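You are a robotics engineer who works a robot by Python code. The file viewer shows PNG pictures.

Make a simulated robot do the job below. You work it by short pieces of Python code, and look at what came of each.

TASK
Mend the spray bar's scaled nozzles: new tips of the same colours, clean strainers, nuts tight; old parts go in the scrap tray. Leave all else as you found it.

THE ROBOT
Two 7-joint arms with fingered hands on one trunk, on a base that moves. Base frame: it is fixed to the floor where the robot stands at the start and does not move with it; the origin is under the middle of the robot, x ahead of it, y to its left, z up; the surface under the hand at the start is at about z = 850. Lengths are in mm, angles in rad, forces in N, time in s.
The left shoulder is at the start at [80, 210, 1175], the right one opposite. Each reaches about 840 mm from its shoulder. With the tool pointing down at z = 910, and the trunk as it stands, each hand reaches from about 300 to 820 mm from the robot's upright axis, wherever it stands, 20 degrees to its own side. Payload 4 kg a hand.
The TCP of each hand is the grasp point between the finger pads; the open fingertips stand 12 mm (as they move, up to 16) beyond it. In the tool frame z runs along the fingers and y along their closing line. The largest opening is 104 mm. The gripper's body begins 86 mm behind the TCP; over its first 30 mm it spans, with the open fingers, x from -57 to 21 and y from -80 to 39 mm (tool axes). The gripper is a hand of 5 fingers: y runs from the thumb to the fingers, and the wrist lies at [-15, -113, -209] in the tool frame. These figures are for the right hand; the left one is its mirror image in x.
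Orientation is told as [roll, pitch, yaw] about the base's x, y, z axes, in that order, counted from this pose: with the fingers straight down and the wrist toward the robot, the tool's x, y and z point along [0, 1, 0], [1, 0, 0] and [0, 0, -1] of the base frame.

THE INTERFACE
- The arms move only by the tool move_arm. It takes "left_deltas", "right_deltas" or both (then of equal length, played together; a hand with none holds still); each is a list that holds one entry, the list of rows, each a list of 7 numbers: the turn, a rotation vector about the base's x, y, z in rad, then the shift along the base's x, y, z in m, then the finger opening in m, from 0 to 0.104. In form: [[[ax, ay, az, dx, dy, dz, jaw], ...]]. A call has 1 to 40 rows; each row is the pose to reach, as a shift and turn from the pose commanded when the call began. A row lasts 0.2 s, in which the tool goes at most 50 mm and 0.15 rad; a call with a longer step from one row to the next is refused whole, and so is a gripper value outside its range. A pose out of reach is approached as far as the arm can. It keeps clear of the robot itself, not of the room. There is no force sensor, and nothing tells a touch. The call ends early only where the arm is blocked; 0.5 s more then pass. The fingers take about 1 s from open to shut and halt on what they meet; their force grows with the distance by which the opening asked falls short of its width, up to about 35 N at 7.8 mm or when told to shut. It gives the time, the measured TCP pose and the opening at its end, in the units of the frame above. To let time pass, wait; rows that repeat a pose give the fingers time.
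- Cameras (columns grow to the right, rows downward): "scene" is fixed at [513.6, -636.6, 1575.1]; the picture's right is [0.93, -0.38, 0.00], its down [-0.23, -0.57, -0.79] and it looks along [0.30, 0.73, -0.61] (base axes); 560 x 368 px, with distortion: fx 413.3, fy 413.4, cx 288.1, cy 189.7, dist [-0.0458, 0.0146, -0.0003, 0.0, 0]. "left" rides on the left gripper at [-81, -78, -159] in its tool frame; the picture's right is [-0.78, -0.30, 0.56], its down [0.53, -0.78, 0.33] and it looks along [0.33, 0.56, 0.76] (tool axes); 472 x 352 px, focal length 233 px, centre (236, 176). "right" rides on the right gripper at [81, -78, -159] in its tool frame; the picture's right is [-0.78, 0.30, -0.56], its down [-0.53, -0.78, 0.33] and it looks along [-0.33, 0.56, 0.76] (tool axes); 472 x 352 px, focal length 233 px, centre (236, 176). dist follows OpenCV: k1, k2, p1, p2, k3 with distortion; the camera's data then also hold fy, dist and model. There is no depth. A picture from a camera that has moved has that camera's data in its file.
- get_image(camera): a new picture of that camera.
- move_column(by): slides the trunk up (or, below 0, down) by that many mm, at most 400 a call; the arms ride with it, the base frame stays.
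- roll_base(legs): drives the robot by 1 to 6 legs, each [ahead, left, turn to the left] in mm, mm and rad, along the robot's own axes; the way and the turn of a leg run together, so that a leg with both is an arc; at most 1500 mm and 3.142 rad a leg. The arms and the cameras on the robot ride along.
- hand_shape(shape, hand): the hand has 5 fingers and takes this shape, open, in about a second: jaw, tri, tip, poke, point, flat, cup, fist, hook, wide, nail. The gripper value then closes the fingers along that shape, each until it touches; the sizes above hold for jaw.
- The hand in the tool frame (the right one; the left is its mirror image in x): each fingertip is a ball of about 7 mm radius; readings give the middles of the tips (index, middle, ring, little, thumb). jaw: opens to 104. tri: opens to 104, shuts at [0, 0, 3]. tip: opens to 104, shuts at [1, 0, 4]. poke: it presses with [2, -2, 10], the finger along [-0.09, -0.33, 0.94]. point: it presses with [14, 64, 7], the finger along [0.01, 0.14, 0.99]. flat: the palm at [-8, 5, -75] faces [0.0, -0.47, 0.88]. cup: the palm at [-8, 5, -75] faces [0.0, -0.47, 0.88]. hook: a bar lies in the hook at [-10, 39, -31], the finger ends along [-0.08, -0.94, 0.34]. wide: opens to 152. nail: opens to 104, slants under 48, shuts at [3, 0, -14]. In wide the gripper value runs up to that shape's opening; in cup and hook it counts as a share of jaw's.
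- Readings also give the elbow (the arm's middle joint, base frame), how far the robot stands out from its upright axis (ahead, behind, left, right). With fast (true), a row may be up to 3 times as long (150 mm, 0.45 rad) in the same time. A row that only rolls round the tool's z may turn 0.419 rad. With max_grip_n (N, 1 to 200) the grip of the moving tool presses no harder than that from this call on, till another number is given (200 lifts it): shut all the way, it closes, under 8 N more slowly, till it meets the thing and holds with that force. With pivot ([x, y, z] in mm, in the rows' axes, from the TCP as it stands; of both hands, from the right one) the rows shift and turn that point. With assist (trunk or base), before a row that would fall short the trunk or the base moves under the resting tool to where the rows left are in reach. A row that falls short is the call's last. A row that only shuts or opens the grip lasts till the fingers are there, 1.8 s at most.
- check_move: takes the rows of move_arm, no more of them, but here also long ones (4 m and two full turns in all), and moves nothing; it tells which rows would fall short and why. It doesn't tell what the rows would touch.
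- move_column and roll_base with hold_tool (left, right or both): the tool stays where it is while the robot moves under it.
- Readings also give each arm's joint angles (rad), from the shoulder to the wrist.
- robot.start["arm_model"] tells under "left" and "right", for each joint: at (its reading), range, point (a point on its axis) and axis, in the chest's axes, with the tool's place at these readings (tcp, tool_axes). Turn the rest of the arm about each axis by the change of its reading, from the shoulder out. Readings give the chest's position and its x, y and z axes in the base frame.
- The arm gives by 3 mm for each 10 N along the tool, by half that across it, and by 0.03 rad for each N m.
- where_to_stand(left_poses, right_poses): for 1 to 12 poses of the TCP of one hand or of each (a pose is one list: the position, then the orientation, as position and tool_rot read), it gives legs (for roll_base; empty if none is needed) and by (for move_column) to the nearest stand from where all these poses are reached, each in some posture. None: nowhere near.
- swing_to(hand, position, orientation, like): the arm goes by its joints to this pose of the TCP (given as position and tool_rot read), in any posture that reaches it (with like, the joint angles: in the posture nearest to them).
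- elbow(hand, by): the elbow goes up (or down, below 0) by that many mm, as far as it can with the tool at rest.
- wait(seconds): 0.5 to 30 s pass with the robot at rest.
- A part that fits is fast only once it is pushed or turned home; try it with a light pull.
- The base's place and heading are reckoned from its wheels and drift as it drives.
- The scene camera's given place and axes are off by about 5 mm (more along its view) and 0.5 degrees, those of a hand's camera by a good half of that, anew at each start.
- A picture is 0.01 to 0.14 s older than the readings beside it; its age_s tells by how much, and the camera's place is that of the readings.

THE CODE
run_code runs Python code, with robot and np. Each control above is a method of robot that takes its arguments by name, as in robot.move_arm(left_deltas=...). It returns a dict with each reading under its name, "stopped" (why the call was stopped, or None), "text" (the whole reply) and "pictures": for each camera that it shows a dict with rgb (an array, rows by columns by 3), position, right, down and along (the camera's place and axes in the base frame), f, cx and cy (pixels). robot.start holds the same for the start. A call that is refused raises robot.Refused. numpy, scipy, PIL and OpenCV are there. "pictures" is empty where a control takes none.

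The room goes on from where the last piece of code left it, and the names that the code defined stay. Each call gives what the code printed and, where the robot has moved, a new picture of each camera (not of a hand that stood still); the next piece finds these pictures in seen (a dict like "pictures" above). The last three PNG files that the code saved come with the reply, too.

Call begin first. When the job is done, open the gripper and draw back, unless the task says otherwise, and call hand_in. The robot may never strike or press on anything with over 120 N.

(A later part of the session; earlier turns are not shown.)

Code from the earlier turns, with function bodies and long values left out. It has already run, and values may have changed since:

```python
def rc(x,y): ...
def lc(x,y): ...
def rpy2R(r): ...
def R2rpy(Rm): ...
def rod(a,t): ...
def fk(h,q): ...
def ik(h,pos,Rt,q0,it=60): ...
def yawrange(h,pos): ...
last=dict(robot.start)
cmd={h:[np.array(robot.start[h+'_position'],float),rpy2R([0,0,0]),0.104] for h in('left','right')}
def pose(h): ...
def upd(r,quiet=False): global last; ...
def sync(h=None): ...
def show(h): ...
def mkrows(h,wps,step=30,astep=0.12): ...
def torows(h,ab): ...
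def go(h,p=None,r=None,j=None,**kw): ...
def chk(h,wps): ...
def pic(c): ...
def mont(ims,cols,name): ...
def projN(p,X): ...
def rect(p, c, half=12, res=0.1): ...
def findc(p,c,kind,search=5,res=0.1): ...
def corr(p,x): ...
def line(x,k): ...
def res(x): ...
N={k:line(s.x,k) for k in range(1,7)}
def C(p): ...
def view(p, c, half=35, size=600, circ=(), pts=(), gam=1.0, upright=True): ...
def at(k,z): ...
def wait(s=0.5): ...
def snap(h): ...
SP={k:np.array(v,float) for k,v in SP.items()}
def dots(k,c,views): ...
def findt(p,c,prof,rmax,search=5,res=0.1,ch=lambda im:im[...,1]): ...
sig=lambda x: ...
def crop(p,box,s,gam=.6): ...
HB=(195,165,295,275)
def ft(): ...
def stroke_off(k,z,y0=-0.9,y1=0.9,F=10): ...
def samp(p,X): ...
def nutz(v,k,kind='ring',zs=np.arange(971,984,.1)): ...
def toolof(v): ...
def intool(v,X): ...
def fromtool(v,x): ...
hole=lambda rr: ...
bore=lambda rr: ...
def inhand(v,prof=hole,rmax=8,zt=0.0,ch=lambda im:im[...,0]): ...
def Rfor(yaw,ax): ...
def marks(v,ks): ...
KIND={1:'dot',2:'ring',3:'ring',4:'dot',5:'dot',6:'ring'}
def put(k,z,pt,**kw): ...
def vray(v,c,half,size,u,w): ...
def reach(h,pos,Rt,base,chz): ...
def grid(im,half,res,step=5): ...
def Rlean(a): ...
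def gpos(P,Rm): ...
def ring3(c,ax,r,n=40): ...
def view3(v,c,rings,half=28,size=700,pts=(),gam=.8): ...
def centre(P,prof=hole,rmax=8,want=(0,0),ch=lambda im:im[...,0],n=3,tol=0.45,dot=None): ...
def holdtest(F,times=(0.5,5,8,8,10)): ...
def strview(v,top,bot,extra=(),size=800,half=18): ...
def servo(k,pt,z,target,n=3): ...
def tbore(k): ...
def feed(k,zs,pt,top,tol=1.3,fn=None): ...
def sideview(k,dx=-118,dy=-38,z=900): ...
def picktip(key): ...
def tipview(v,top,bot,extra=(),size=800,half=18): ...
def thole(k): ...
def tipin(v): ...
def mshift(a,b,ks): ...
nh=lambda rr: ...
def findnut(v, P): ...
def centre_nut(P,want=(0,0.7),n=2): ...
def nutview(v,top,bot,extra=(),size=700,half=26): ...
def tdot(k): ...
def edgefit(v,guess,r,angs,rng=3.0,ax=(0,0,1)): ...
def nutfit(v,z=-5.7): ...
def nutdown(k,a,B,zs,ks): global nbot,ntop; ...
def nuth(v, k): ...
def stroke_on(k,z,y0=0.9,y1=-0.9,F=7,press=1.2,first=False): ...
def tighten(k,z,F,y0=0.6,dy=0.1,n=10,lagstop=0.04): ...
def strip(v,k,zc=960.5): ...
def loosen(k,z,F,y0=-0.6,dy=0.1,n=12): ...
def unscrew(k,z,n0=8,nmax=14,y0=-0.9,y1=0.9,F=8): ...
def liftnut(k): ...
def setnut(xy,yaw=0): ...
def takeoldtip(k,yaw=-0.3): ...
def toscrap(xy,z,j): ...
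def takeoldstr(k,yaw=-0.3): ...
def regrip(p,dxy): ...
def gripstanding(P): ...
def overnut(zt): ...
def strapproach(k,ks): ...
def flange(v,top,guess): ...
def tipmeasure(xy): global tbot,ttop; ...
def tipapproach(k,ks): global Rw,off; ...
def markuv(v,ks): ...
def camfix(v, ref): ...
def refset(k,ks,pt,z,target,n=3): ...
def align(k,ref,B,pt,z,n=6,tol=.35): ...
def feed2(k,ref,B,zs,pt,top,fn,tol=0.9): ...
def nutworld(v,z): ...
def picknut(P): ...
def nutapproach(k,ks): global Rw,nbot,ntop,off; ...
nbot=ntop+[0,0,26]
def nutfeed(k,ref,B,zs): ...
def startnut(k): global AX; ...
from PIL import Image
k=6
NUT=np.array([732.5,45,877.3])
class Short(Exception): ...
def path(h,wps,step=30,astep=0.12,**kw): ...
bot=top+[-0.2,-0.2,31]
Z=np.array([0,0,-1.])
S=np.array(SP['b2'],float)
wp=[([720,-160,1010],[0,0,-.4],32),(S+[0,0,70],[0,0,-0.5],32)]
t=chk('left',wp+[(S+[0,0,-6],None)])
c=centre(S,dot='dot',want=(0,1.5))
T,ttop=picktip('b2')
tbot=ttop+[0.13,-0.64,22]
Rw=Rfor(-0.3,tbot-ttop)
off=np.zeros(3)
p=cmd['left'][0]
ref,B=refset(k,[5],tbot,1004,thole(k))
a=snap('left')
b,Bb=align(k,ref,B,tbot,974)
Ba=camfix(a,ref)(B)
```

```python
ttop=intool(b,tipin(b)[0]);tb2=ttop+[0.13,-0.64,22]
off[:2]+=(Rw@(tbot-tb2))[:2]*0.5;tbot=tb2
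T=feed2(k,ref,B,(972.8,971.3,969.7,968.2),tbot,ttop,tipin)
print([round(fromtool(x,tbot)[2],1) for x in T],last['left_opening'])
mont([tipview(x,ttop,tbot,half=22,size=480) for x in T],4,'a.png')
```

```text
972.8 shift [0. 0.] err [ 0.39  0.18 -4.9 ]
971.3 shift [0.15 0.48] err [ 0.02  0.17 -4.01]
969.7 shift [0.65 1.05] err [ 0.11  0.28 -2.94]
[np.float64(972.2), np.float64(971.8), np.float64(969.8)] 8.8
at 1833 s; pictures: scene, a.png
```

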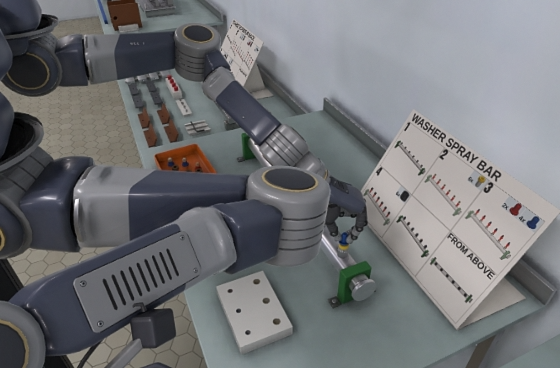

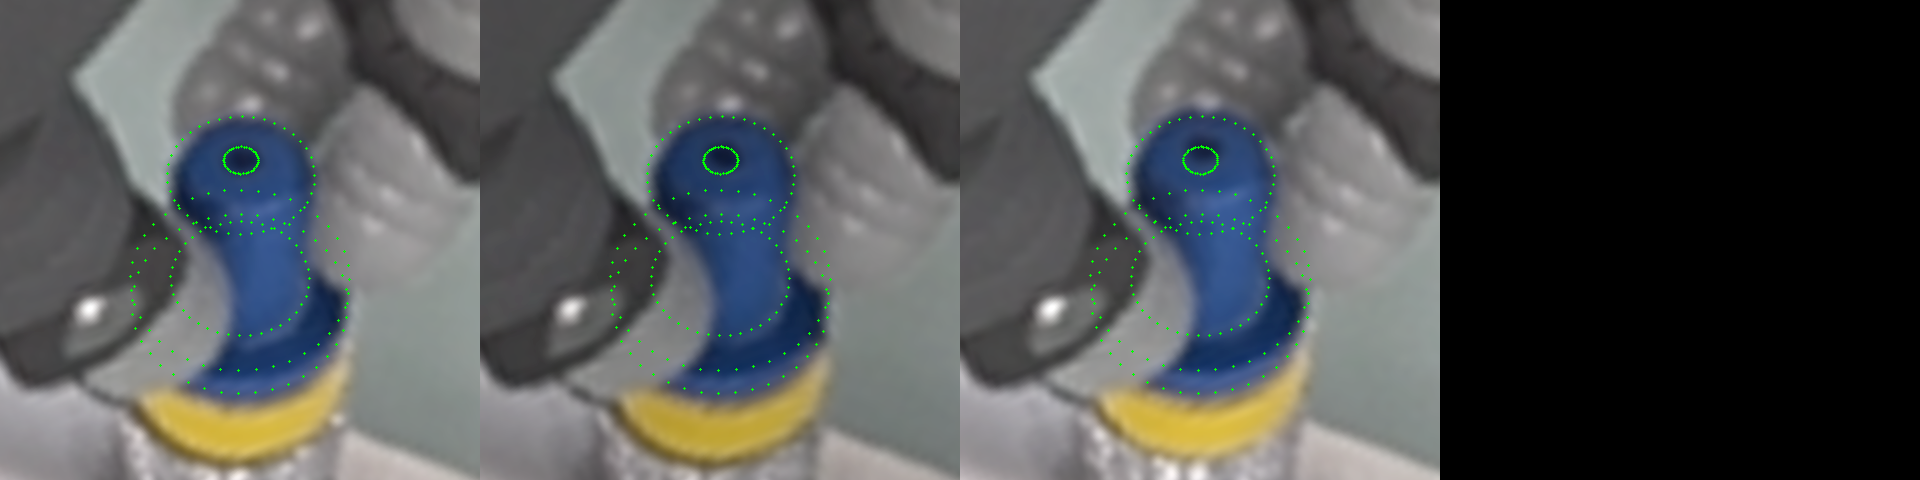

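```python
Tc=T
put(k,974.5,tbot,step=2);wait();a=snap('left');t1=intool(a,tipin(a)[0]);print(t1,t1-ttop,camfix(a,ref)(B)-fromtool(a,tbot),last['left_opening'],ft())
ims=[]
for x in (Tc[1],a):
    Bx=camfix(x,ref)(B)
    ims.append(view3(x,Bx+[0,0,4],[(Bx,Z,10.5),(Bx-[0,0,8],Z,10.5),(Bx+[0,0,4.5],Z,10.6),(Bx+[0,0,27.2],Z,1.5)],22,900))
mont(ims,2,'a.png')
```

```text
[ 0.54  2.67 -6.46] [0.15 0.48 0.01] [-0.18  0.19 -6.4 ] 8.8 [[-8.6, 8.7, 3.9], [7.9, 10.3, 3.1], [-0.6, -12.1, 2.0]]
at 1835 s; pictures: scene, left, a.png
```

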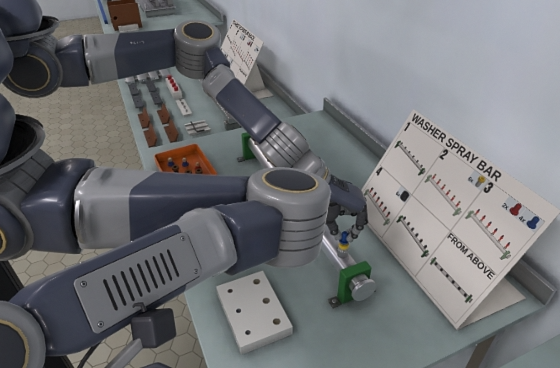

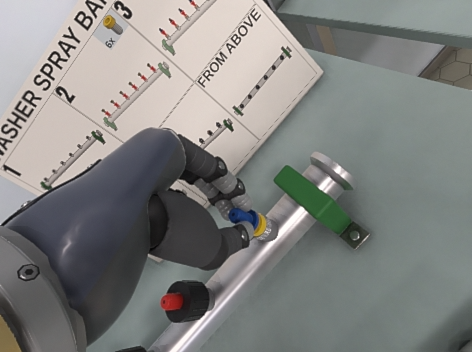

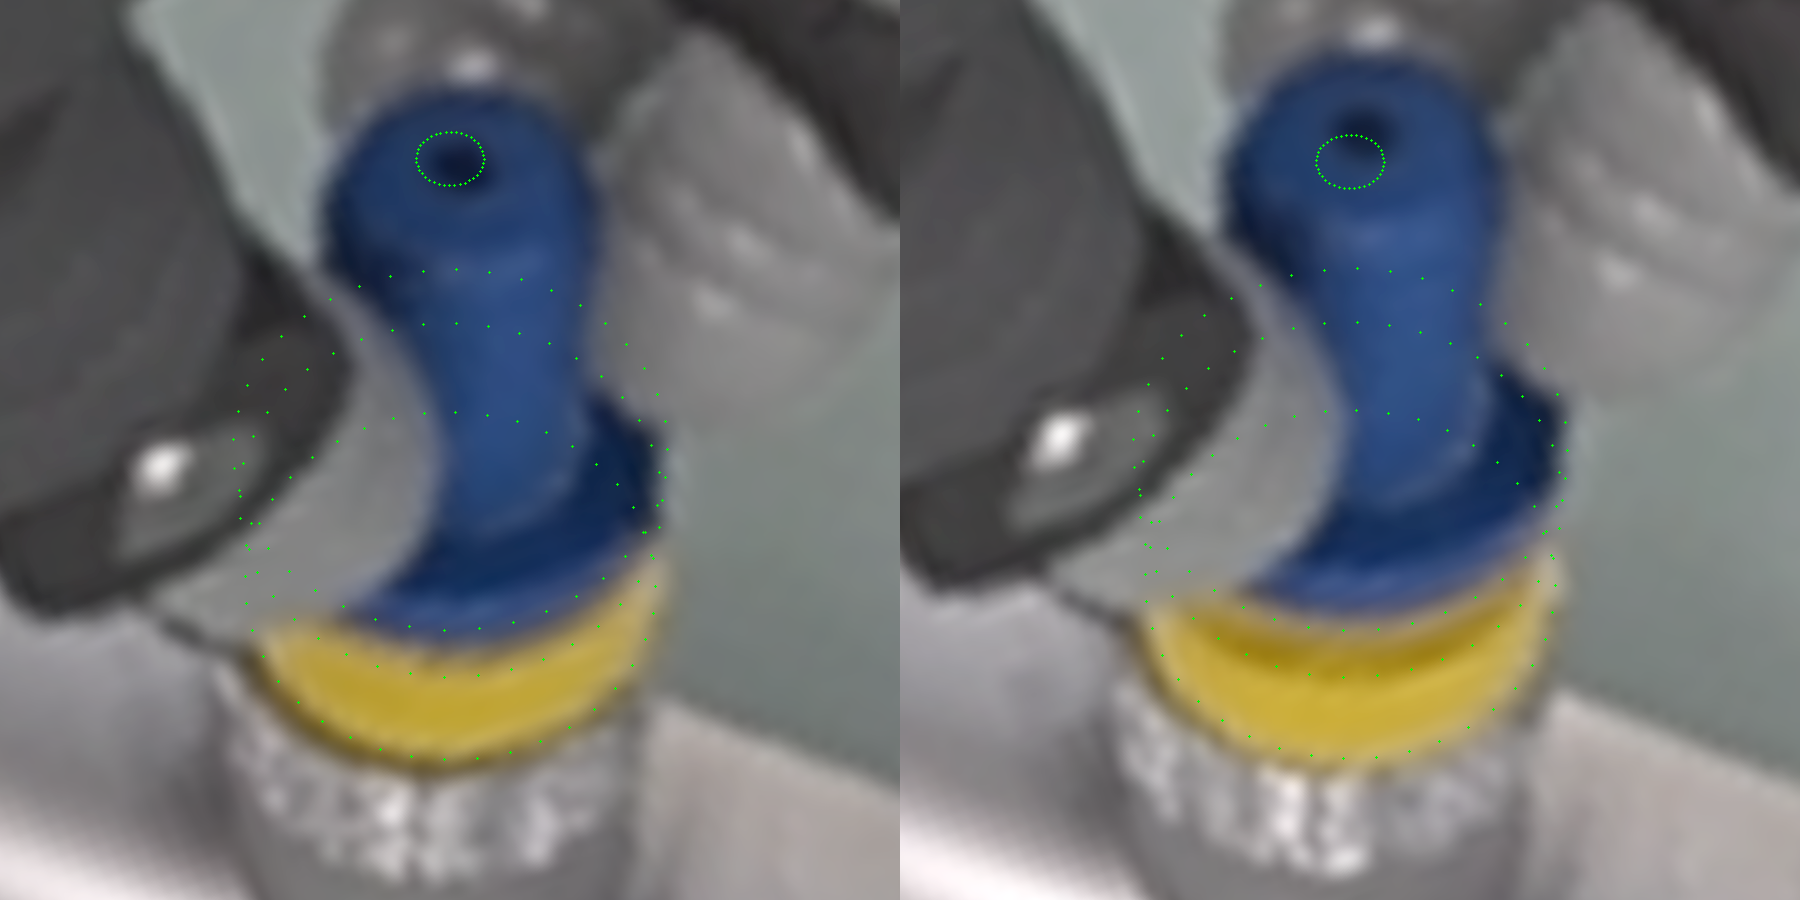

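```python
ttop=ttop+[0,0,-.65];tbot=tbot+[0,0,-.65];ttop=intool(a,tipin(a)[0]);print(ttop,tbot)
B2=B+[0.94,-0.05,0];off[:2]+=[.9,0]
b,Bb=align(k,ref,B2,tbot,974,tol=.3)
T=feed2(k,ref,B2,(972.6,971.3,969.7,968.2),tbot,ttop,tipin,tol=.8)
print([round(fromtool(x,tbot)[2],1) for x in T],last['left_opening'])
def cv_(x,s=480):
    Bx=camfix(x,ref)(B)
    return view3(x,Bx+[0,0,4],[(Bx-[0,0,8],Z,10.5),(Bx+[0,0,4.5],Z,10.6),(Bx+[0,0,22.7],Z,1.5)],22,s)
mont([cv_(x) for x in T],4,'a.png')
```

```text
[ 0.23  2.35 -7.12] [ 0.52  1.55 14.88]
 err [ 0.97  0.01 -5.96]
 err [-1.06 -0.4  -5.23]
 err [-0.38  0.98 -5.9 ]
 err [-0.18  0.14 -5.46]
972.6 shift [0. 0.] err [ 0.26  0.15 -4.05]
971.3 shift [-0.  0.] err [-0.04  0.44 -3.05]
969.7 shift [-0.  0.] err [ 0.51 -0.07 -1.37]
968.2 shift [-0.12 -0.07] err [ 0.39  1.22 -1.  ]
[np.float64(971.2), np.float64(970.8), np.float64(969.0), np.float64(968.1)] 8.8
at 1845 s; pictures: scene, left, a.png
```

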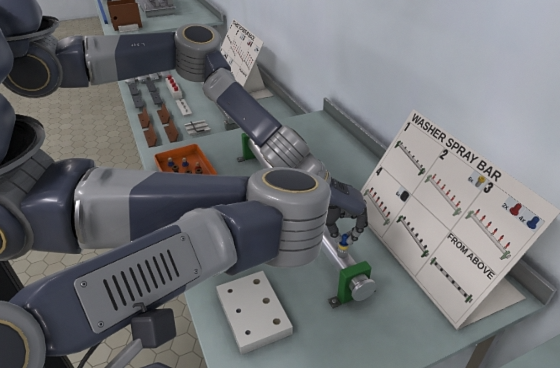

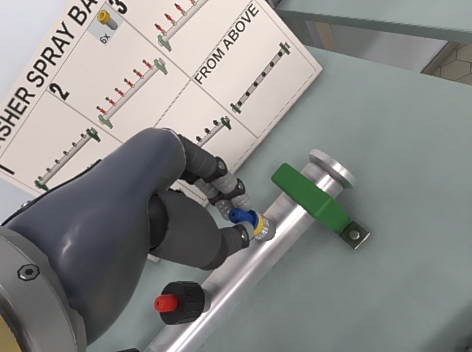

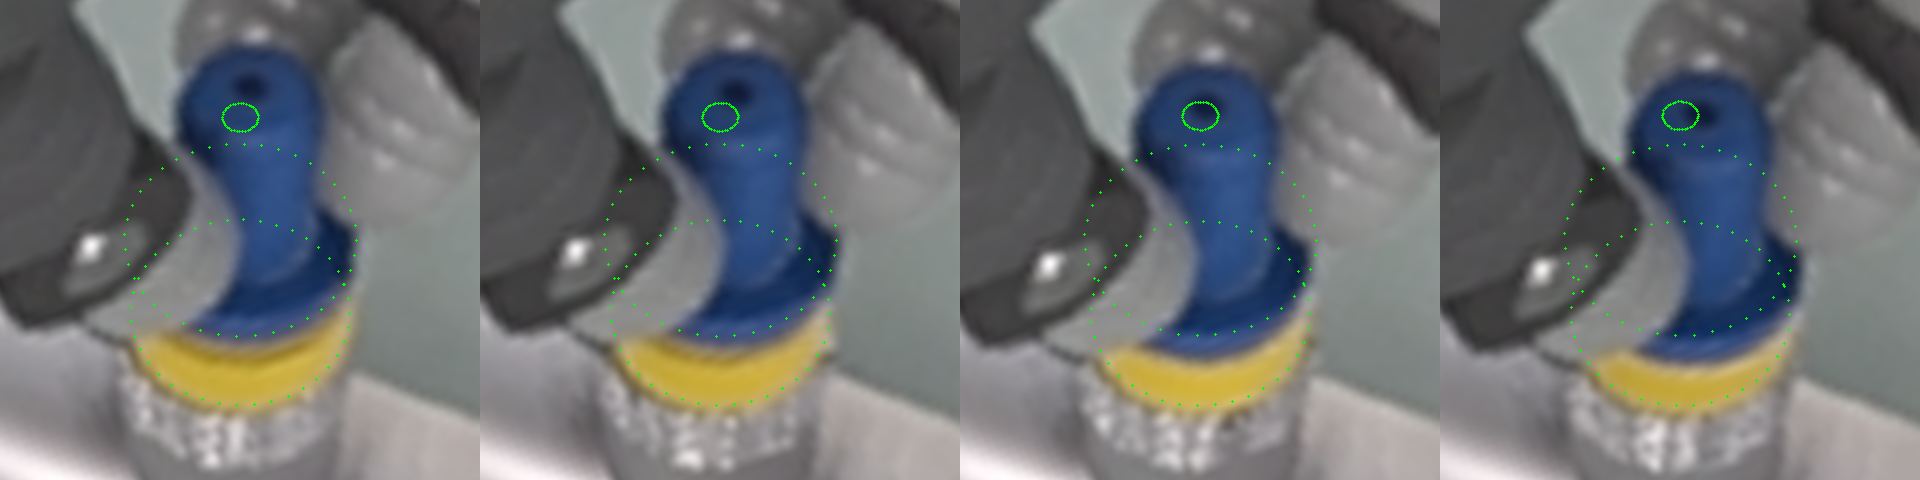

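```python
off[:2]+=[.15,.6];put(k,967.1,tbot,step=1.5);wait();a=snap('left');print(intool(a,tipin(a)[0])-ttop)
go('left',j=16);go('left',j=30);wait(1);b=snap('left');KIND[k]='dot'
p=cmd['left'][0].copy();go('left',[p[0],p[1],1028],step=10);wait();c=snap('left')
print(marks(b,[5,6]),marks(c,[5,6]))
path('left',[([NUT[0]+20,NUT[1]-20,1028],[0,0,0],52),([NUT[0],NUT[1],960],None),([NUT[0],NUT[1],895],None)],step=30);wait();d=snap('left');print(nutworld(d,877.3))
mont([view(x,at(k,972),26,600) for x in (b,c)]+[crop(d,HB,5.4)],3,'a.png')
```

```text
[ 0.13 -0.25 -0.01]
[(5, 0.93, [-0.5, 0.1]), (6, 0.91, [-2.0, -1.1])] [(5, 0.9, [-2.0, 1.6]), (6, 0.97, [-3.4, -0.2])]
(array([734.92,  45.32, 877.29]), array([ 0.6 ,  3.2 , 17.37]), 3.17)
at 1855 s; pictures: scene, left, a.png
```

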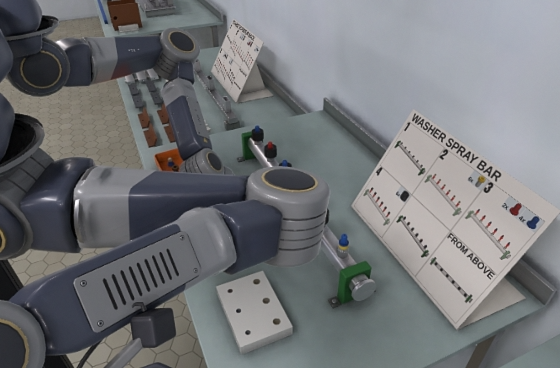

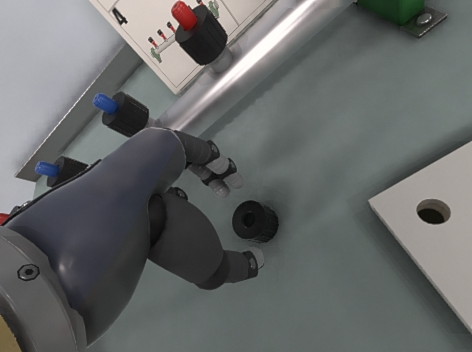

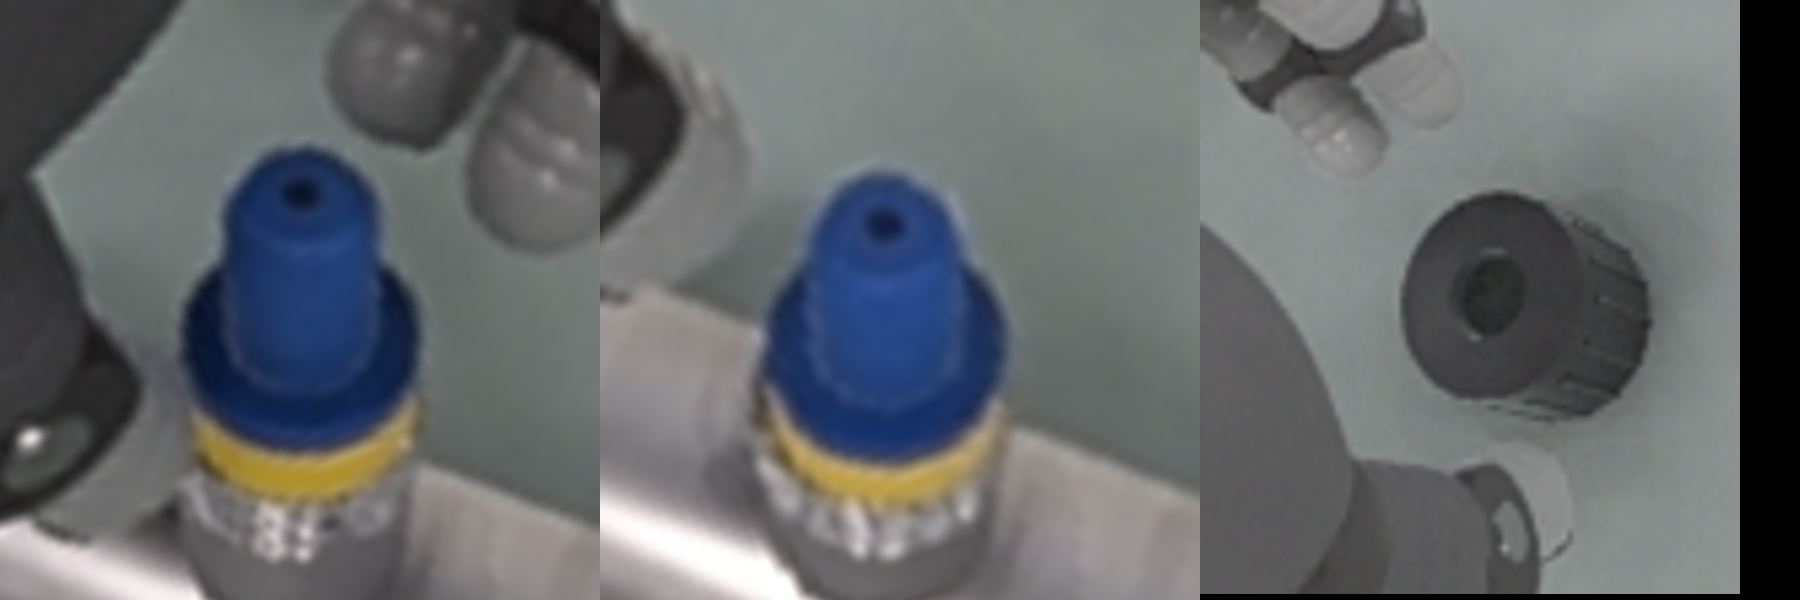

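```python
go('left',cmd['left'][0]+[1.8,.3,0])
c,ntop=picknut(NUT)
ref,B,b,Bb=nutapproach(k,[5])
mont([crop(c,HB,5),crop(b,HB,5)],2,'a.png')
```

```text
nut [-0.1   0.2  -7.63] 3.04
[-1.2   0.9  -7.86] 3.23 [[-8.8, 21.6, 4.4], [8.8, 19.9, 4.0], [-0.4, -22.7, 2.7]]
  off [-1.63 -2.62 -3.14] [0.0, -0.003, -0.004]
{5: array([855.52, -11.14, 990.  ])} [ 858.22 -113.28  990.  ] [-1.2   0.9  -7.86]
 err [-0.11 -1.14  3.21]
 err [ 0.1  -0.08  3.26]
at 1878 s; pictures: scene, left, a.png
```

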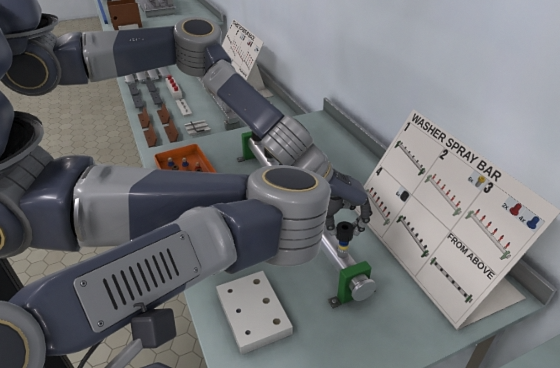

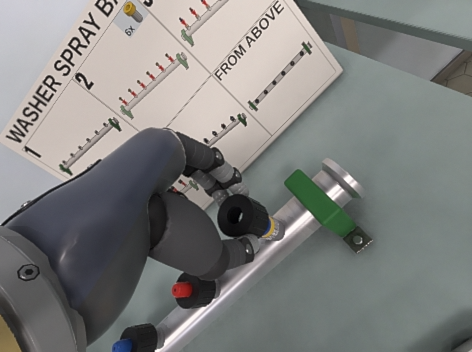

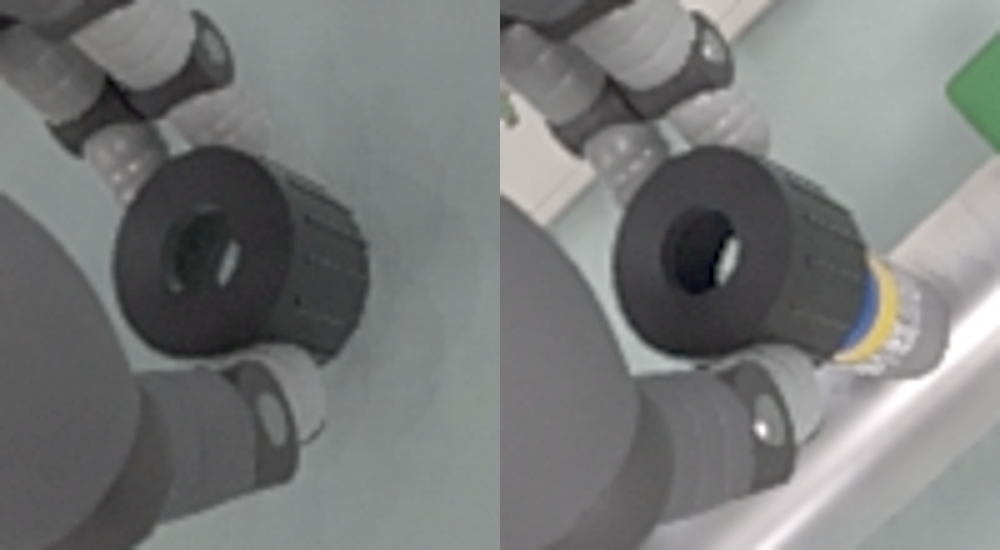

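```python
B=B+[0.5,0.15,0];off[:2]+=[.5,.15]
T=nutfeed(k,ref,B,(980,973,968,964,961,958.5))
mont([crop(x,HB,3.2) for x in T],6,'a.png')
```

```text
980 shift [0.  0.1] err [0.37 0.96] 979.3
973 shift [0.  0.1] err [ 0.75 -0.65] 973.3
968 shift [0.  0.1] err [-0.13 -0.23] 967.0
964 shift [-0.5  0.1] err [-0.38  0.13] 962.2
961 shift [-0.3  0. ] err [-0.44  0.88] 960.1
958.5 shift [-0.3  0. ] err [-1.01 -0.49] 956.9
at 1885 s; pictures: scene, left, a.png
```

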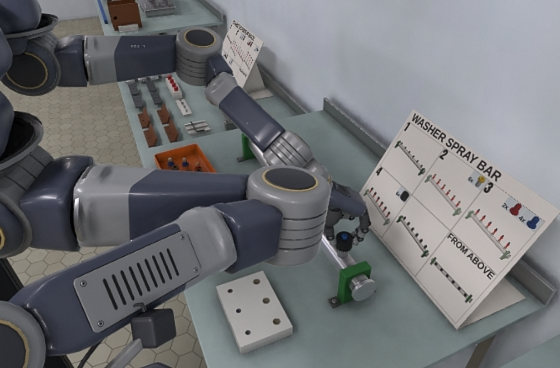

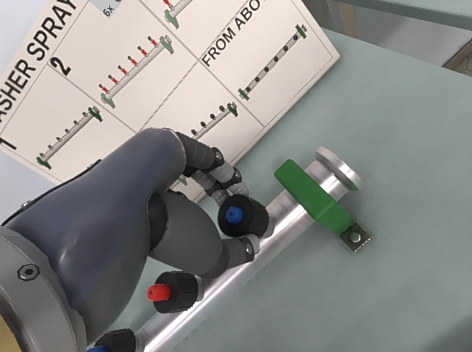

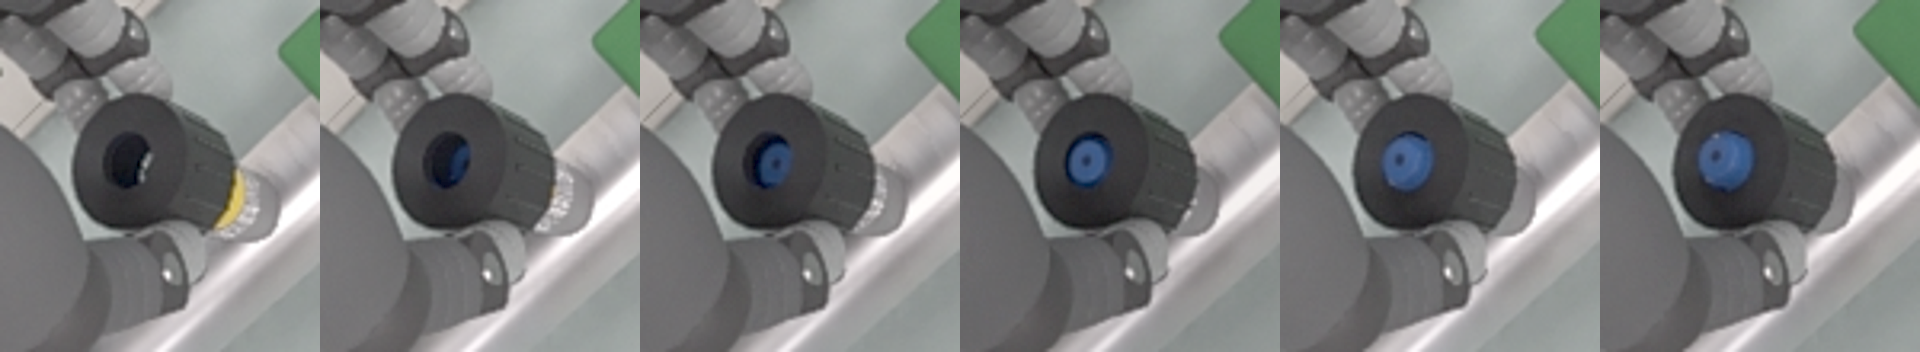

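```python
put(k,957,nbot);wait();YW=(0.65,-1.05)
v,ok=startnut(k);print(ok)
T=[v]
if ok:
    z=972
    for i in range(3):
        a,b=stroke_on(k,z,YW[0],YW[1],F=7,first=(i==0));z-=0.32*(YW[0]-YW[1]);T.append(b)
mont([crop(x,HB,4) for x in T],4,'a.png')
```

```text
settled (np.float64(979.5), 'lat', -0.0, 0.99, 4.66)
 centre [ 859.77 -109.23  990.  ] 0.99 [0.08 1.85] tool z 972.4
 centre [ 859.07 -110.93  990.  ] 0.99 [-0.16 -0.2 ] tool z 971.7
[  0.06   1.48 -17.5 ]
True
stroke [ 0.9 -0.4 -0.7] -0.003 28.5
   height (np.float64(979.2), 'lat', -0.1, 0.98, 4.75)
stroke [ 0.8  1.  -1.1] -0.003 28.0
   height (np.float64(978.5), 'lat', -0.1, 0.98, 4.75)
stroke [ 0.4 -0.1 -0.1] -0.002 28.5
   height (np.float64(977.8), 'lat', -0.1, 0.99, 4.71)
at 1934 s; pictures: scene, left, a.png
```

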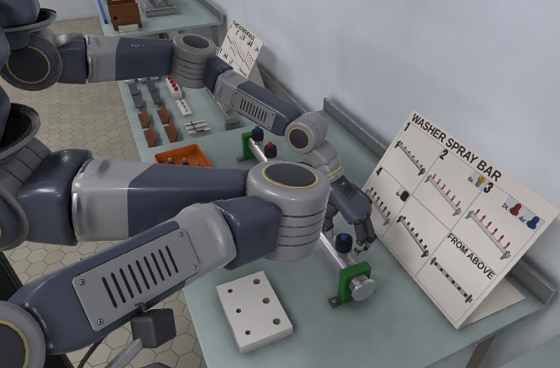

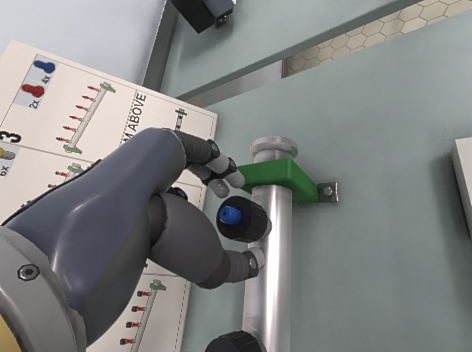

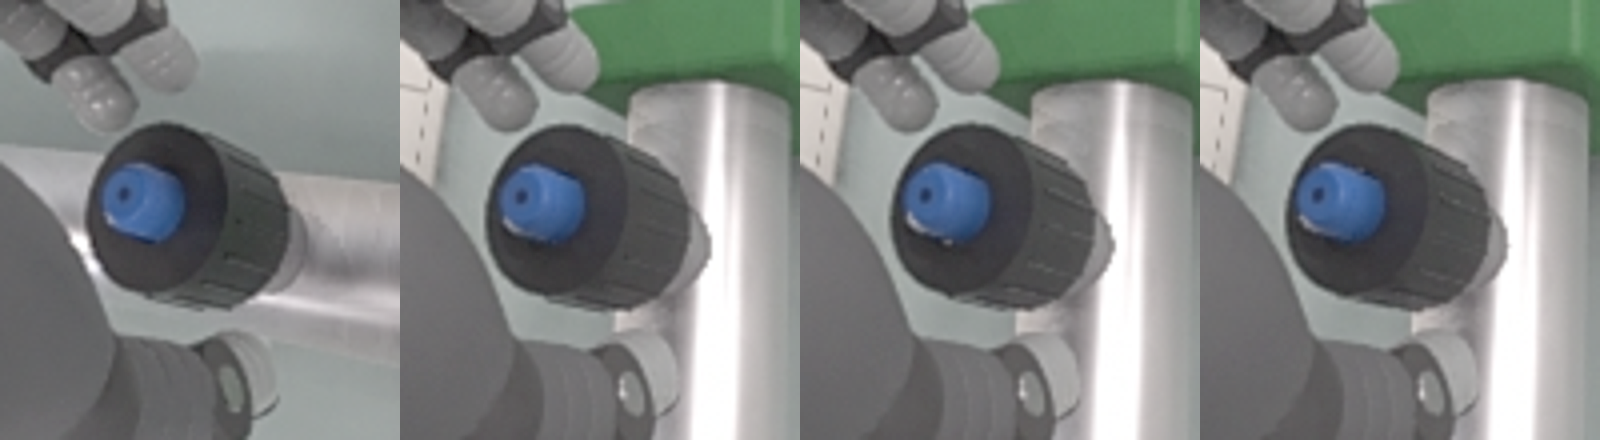

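```python
T=[]
for i in range(9):
    a,b=stroke_on(k,z,YW[0],YW[1],F=7.5);z-=0.32*(YW[0]-YW[1]);T.append(b)
    h=nuth(b,k)[0]
    if h<=974.1:break
print(z,i)
mont([crop(x,HB,2.4) for x in T],8,'a.png')
```

```text
stroke [-0.7  0.7  0.9] 0.001 28.5
   height (np.float64(977.4), 'lat', -0.3, 0.99, 4.74)
stroke [-0.6  1.  -1.2] -0.004 29.4
   height (np.float64(976.4), 'lat', -0.0, 0.99, 4.52)
stroke [-0.2  0.4 -0.4] -0.003 28.6
   height (np.float64(976.1), 'lat', 0.0, 0.99, 4.69)
stroke [-1.  -1.5  0.4] 0.001 27.1
   height (np.float64(975.4), 'lat', -0.0, 0.98, 4.48)
stroke [ 0.8 -0.6 -0.1] -0.005 28.5
   height (np.float64(974.8), 'lat', -0.1, 0.98, 4.34)
stroke [ 0.3 -0.9  1.3] -0.003 27.8
   height (np.float64(974.2), 'lat', 0.0, 0.97, 4.09)
stroke [ 1.1 -0.9 -0.2] -0.006 27.4
   height (np.float64(973.6), 'lat', 0.1, 0.97, 3.97)
966.5600000000002 6
at 2035 s; pictures: scene, left, a.png
```

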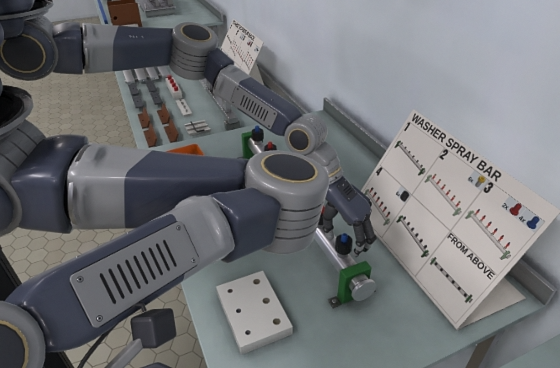

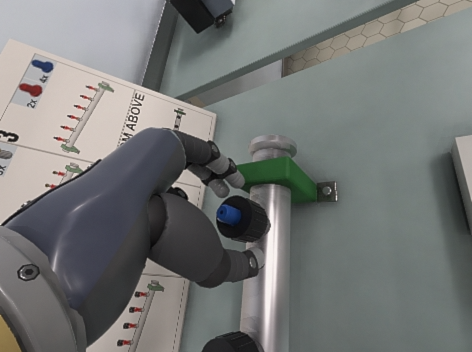

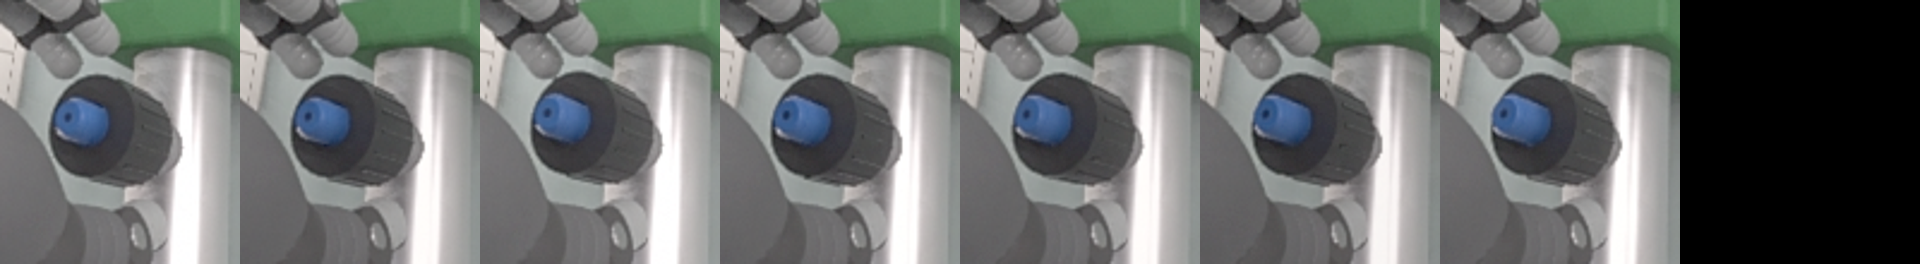

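```python
T=tighten(k,966.3,14,y0=0.65,dy=.14,n=12,lagstop=.03)
Image.fromarray(np.vstack([strip(x,k) for x in T])).save('a.png')
```

```text
1 lag 0.001 [ 0.1 -2.  -0.7] [[-8.5, 18.9, 3.3], [8.9, 20.6, 4.2], [-1.1, -22.2, 2.6]]
2 lag -0.002 [-0.8 -0.2 -0.9] [[-9.3, 19.9, 4.0], [8.9, 20.6, 4.2], [-1.1, -22.2, 2.6]]
3 lag -0.003 [-1.  -0.4 -1.1] [[-9.3, 19.9, 4.0], [8.9, 20.6, 4.2], [-0.2, -22.2, 3.2]]
4 lag 0.003 [-1.2 -0.3 -1.2] [[-9.3, 19.9, 4.0], [8.9, 20.6, 4.2], [-0.2, -22.2, 3.2]]
5 lag 0.003 [-1.2 -0.3 -1.1] [[-9.3, 19.9, 4.0], [8.9, 20.6, 4.2], [-0.2, -22.2, 3.2]]
6 lag -0.002 [-1.1 -0.3 -0.9] [[-8.8, 18.9, 3.7], [8.9, 20.6, 4.2], [-0.2, -22.2, 3.2]]
7 lag 0.0 [-1.2 -0.1 -0.9] [[-8.8, 18.9, 3.7], [9.2, 20.6, 4.1], [-0.2, -22.2, 3.2]]
8 lag 0.0 [-1.1  0.2 -0.9] [[-8.8, 18.9, 3.7], [9.2, 20.6, 4.1], [-0.1, -23.5, 2.6]]
9 lag 0.0 [-0.9  0.5 -0.7] [[-8.7, 19.8, 3.7], [9.2, 20.6, 4.1], [-0.6, -22.6, 2.8]]
10 lag 0.002 [-1.1  0.4 -0.7] [[-8.7, 19.8, 3.7], [8.0, 19.9, 4.3], [-0.2, -23.2, 2.5]]
11 lag -0.001 [-0.8  0.5 -0.8] [[-7.9, 19.7, 3.7], [8.0, 19.9, 4.3], [0.3, -22.6, 2.4]]
12 lag -0.002 [ 2.  -0.3 -0.8] [[-7.9, 19.7, 3.7], [8.0, 19.9, 4.3], [0.5, -21.7, 3.5]]
height (np.float64(973.5), 'lat', -0.1, 0.98, 3.78)
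at 2060 s; pictures: scene, a.png
```

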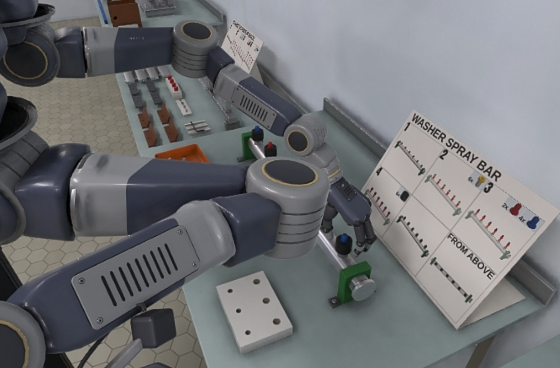

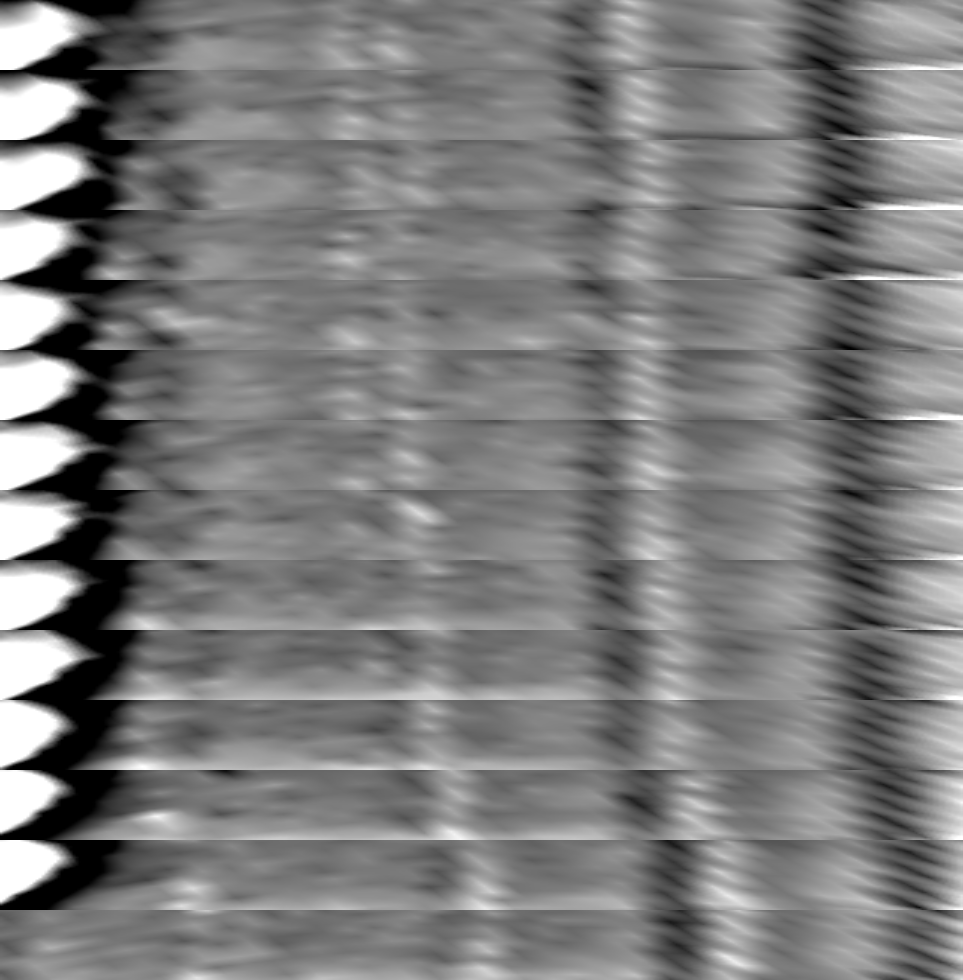

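```python
T=tighten(k,965.6,24,y0=0.3,dy=.1,n=9,lagstop=.03)
Image.fromarray(np.vstack([strip(x,k) for x in T])).save('a.png')
```

```text
1 lag -0.001 [-0.6  0.5 -0.2] [[-9.1, 20.4, 4.1], [7.6, 20.2, 3.4], [-2.4, -20.2, 3.3]]
2 lag 0.002 [-1.1 -0.7  1.8] [[-9.1, 20.4, 4.1], [9.7, 21.5, 4.3], [-3.3, -19.9, 1.7]]
3 lag 0.008 [-1.2 -1.   1.9] [[-9.1, 20.4, 4.1], [9.9, 21.5, 4.5], [-1.3, -18.8, 3.5]]
4 lag 0.003 [-1.7 -1.5  0.9] [[-9.1, 20.4, 4.1], [7.9, 20.7, 4.8], [-0.9, -19.3, 2.3]]
5 lag 0.002 [-1.8 -1.4  0.9] [[-9.1, 20.4, 4.1], [7.9, 20.7, 4.8], [-0.9, -19.3, 2.3]]
  off [-1.5  -2.91 -0.32] [0.005, 0.004, -0.0]
6 lag 0.0 [-1.5 -2.9 -0.3] [[-9.1, 19.5, 3.0], [7.9, 20.7, 4.8], [-0.1, -20.0, 3.0]]
7 lag 0.009 [-1.8 -2.7 -0.3] [[-9.1, 19.5, 3.0], [7.9, 20.7, 4.8], [-1.0, -20.2, 1.8]]
  off [-2.   -2.61 -0.26] [-0.003, 0.004, 0.003]
8 lag 0.003 [-2.9 -2.4  0.8] [[-9.1, 19.5, 3.0], [7.9, 20.7, 4.8], [-1.1, -20.0, 2.4]]
  off [-3.1  -2.31  0.87] [-0.002, 0.001, 0.008]
9 lag 0.008 [-3.1 -2.3  0.9] [[-9.1, 19.5, 3.0], [7.9, 20.7, 4.8], [-1.1, -20.0, 2.4]]
height (np.float64(973.4), 'lat', -0.0, 0.96, 3.51)
at 2078 s; pictures: scene, left, a.png
```

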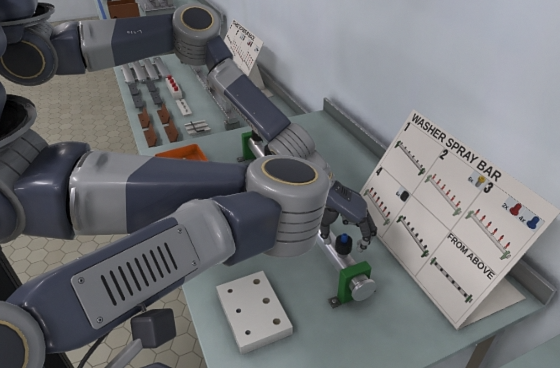

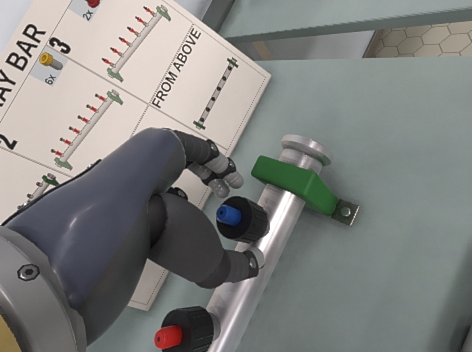

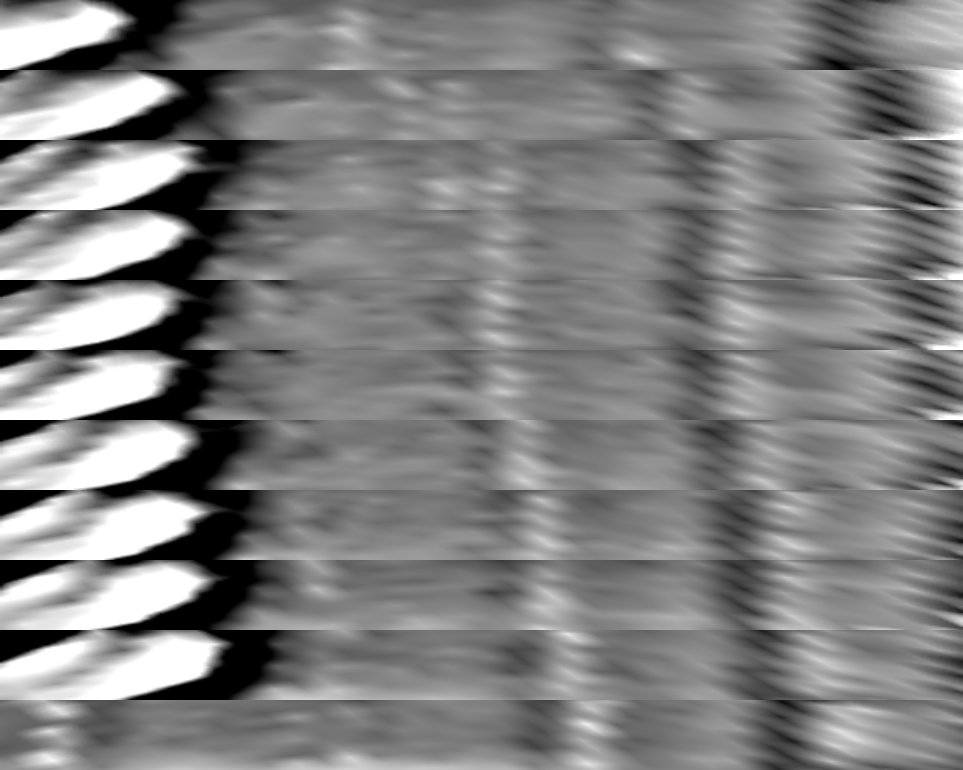

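```python
T=tighten(k,965.4,24,y0=0.3,dy=.1,n=8,lagstop=.025)
Image.fromarray(np.vstack([strip(x,k) for x in T])).save('a.png')
```

```text
1 lag -0.002 [-0.   0.5 -0.7] [[-9.6, 19.0, 3.9], [10.0, 18.9, 2.8], [-2.1, -21.7, 3.6]]
2 lag 0.007 [-0.   0.6 -0.6] [[-9.6, 19.0, 3.9], [10.0, 18.9, 2.8], [-2.6, -21.0, 2.4]]
3 lag 0.012 [-0.   0.4 -0.5] [[-9.6, 19.0, 3.9], [10.0, 18.9, 2.8], [-2.6, -21.0, 2.4]]
4 lag 0.013 [-0.3  0.1 -0.5] [[-9.6, 19.0, 3.9], [9.4, 19.8, 2.5], [-1.7, -21.1, 2.8]]
5 lag 0.009 [-0.7 -1.2 -0.1] [[-9.6, 19.0, 3.9], [9.6, 19.0, 2.4], [-1.7, -21.1, 2.8]]
6 lag 0.013 [-0.7 -1.4 -0.1] [[-9.6, 19.0, 3.9], [9.0, 19.4, 3.4], [-2.6, -21.2, 3.2]]
7 lag 0.012 [-0.6 -1.4 -0.1] [[-9.6, 19.0, 3.9], [8.8, 19.2, 2.7], [-3.5, -21.9, 3.0]]
8 lag 0.015 [-0.7 -1.2  0. ] [[-9.6, 18.6, 4.0], [9.2, 20.3, 2.4], [-3.2, -21.7, 3.1]]
height (np.float64(972.9), 'lat', -0.0, 0.9, 3.16)
at 2097 s; pictures: scene, left, a.png
```

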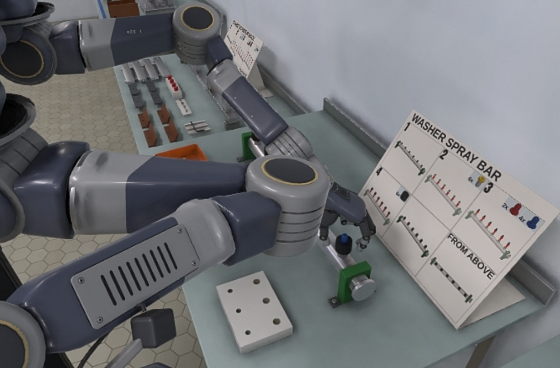

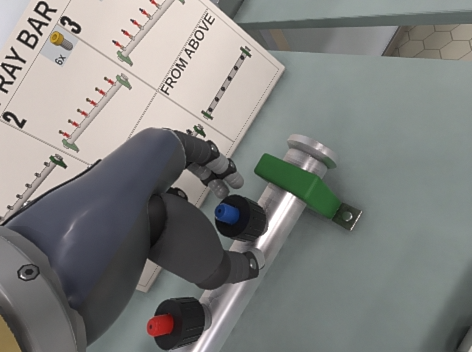

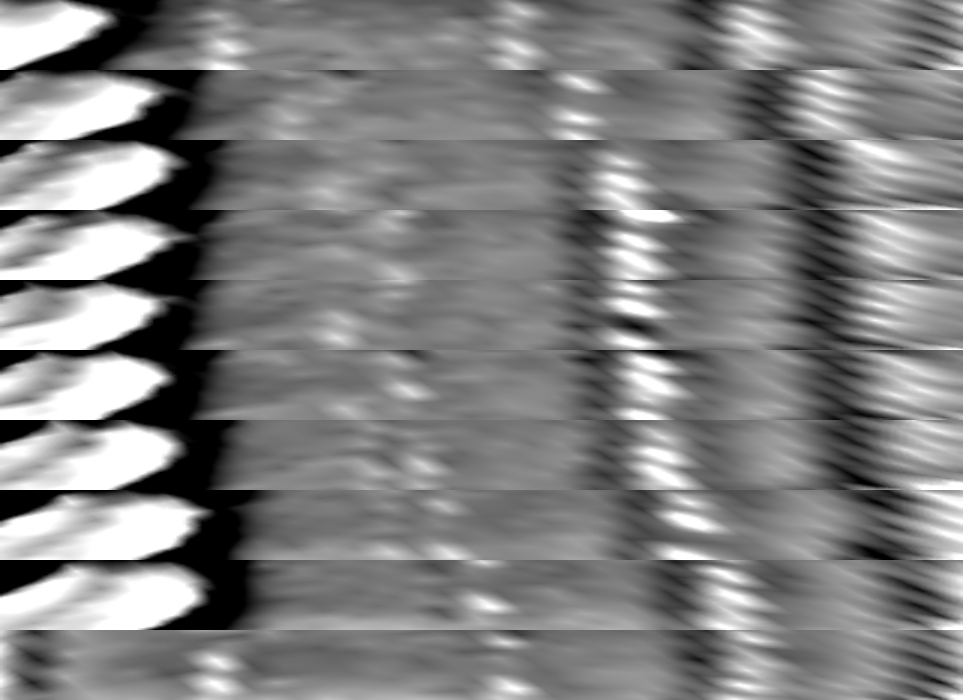

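```python
T=tighten(k,965.3,24,y0=0.3,dy=.1,n=8,lagstop=.021)
Image.fromarray(np.vstack([strip(x,k) for x in T])).save('a.png')
```

```text
1 lag 0.001 [-1.   0.6  1.4] [[-8.8, 20.6, 4.5], [9.8, 19.7, 3.7], [-2.5, -21.5, 3.9]]
2 lag 0.01 [-0.9  1.5  0.8] [[-8.8, 20.6, 4.5], [8.0, 17.9, 3.0], [-3.5, -20.9, 3.1]]
  off [-0.9   4.09 -0.61] [0.008, 0.001, 0.017]
3 lag 0.02 [-0.8  4.  -0.5] [[-8.9, 21.3, 4.2], [8.0, 17.9, 3.0], [-1.9, -21.2, 2.8]]
  off [0.8  4.49 0.62] [0.009, 0.001, 0.028]
4 lag 0.028 [0.8 4.5 0.6] [[-8.8, 22.1, 4.1], [9.1, 16.9, 2.7], [-1.9, -21.2, 2.8]]
height (np.float64(973.2), 'lat', 0.1, 0.88, 3.56)
at 2111 s; pictures: scene, left, a.png
```

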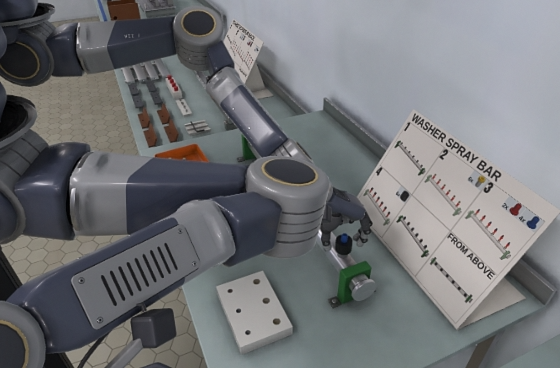

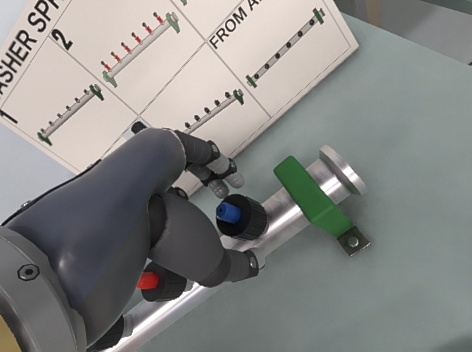

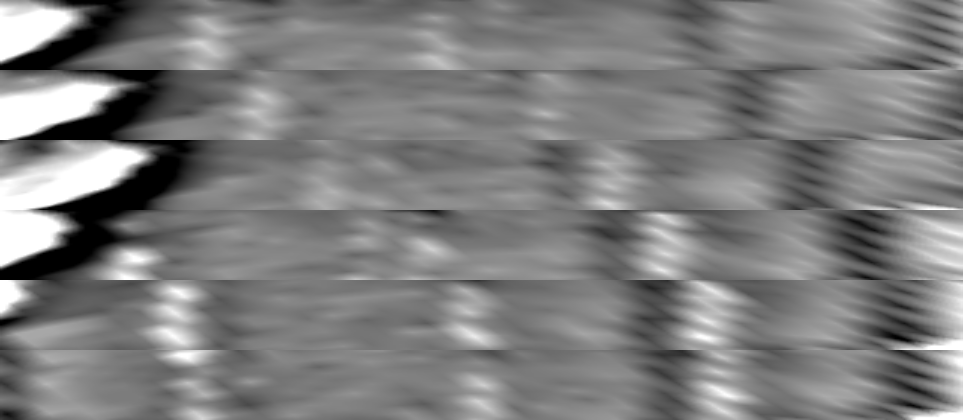

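```python
p=cmd['left'][0].copy();go('left',[p[0],p[1],1030],step=15)
k=3
path('left',[(at(3,1030),[0,0,0.3],52)],step=30);go('left',at(k,965.6),step=12);wait()
v=centre(N[k],dot='dot',want=(0,0.8),n=3,tol=.6);AX=cmd['left'][0].copy();print(AX-N[k],nuth(v,k))
T=tighten(k,965.5,24,y0=0.3,dy=.1,n=8,lagstop=.021)
Image.fromarray(np.vstack([strip(x,k) for x in T])).save('a.png')
```

```text
centre [848.98 188.58 990.  ] 0.95 [ 0.71 -0.61] tool z 967.2
 centre [847.18 188.38 990.  ] 0.89 [-0.32  0.74] tool z 966.9
 centre [847.08 188.28 990.  ] 0.92 [-0.42  0.64] tool z 966.9
[ -0.02   0.61 -24.4 ] (np.float64(973.3), 'lat', -0.4, 0.92, 3.53)
1 lag 0.006 [-0.8  0.8  0. ] [[-8.3, 21.1, 4.3], [10.1, 18.3, 3.3], [-2.1, -20.8, 2.9]]
2 lag 0.006 [-1.1  2.2 -0.6] [[-9.1, 20.8, 3.5], [10.3, 17.5, 3.0], [-3.3, -21.7, 2.6]]
3 lag 0.02 [-0.3  2.7  0.9] [[-9.1, 20.8, 3.5], [9.1, 17.0, 3.0], [-3.8, -21.0, 2.6]]
  off [0.23 4.52 0.92] [0.005, -0.004, 0.021]
4 lag 0.025 [0.3 4.5 0.8] [[-8.5, 21.1, 4.8], [9.1, 17.0, 3.0], [-3.8, -21.0, 2.6]]
height (np.float64(973.4), 'lat', -0.3, 0.95, 3.45)
at 2131 s; pictures: scene, left, a.png
```

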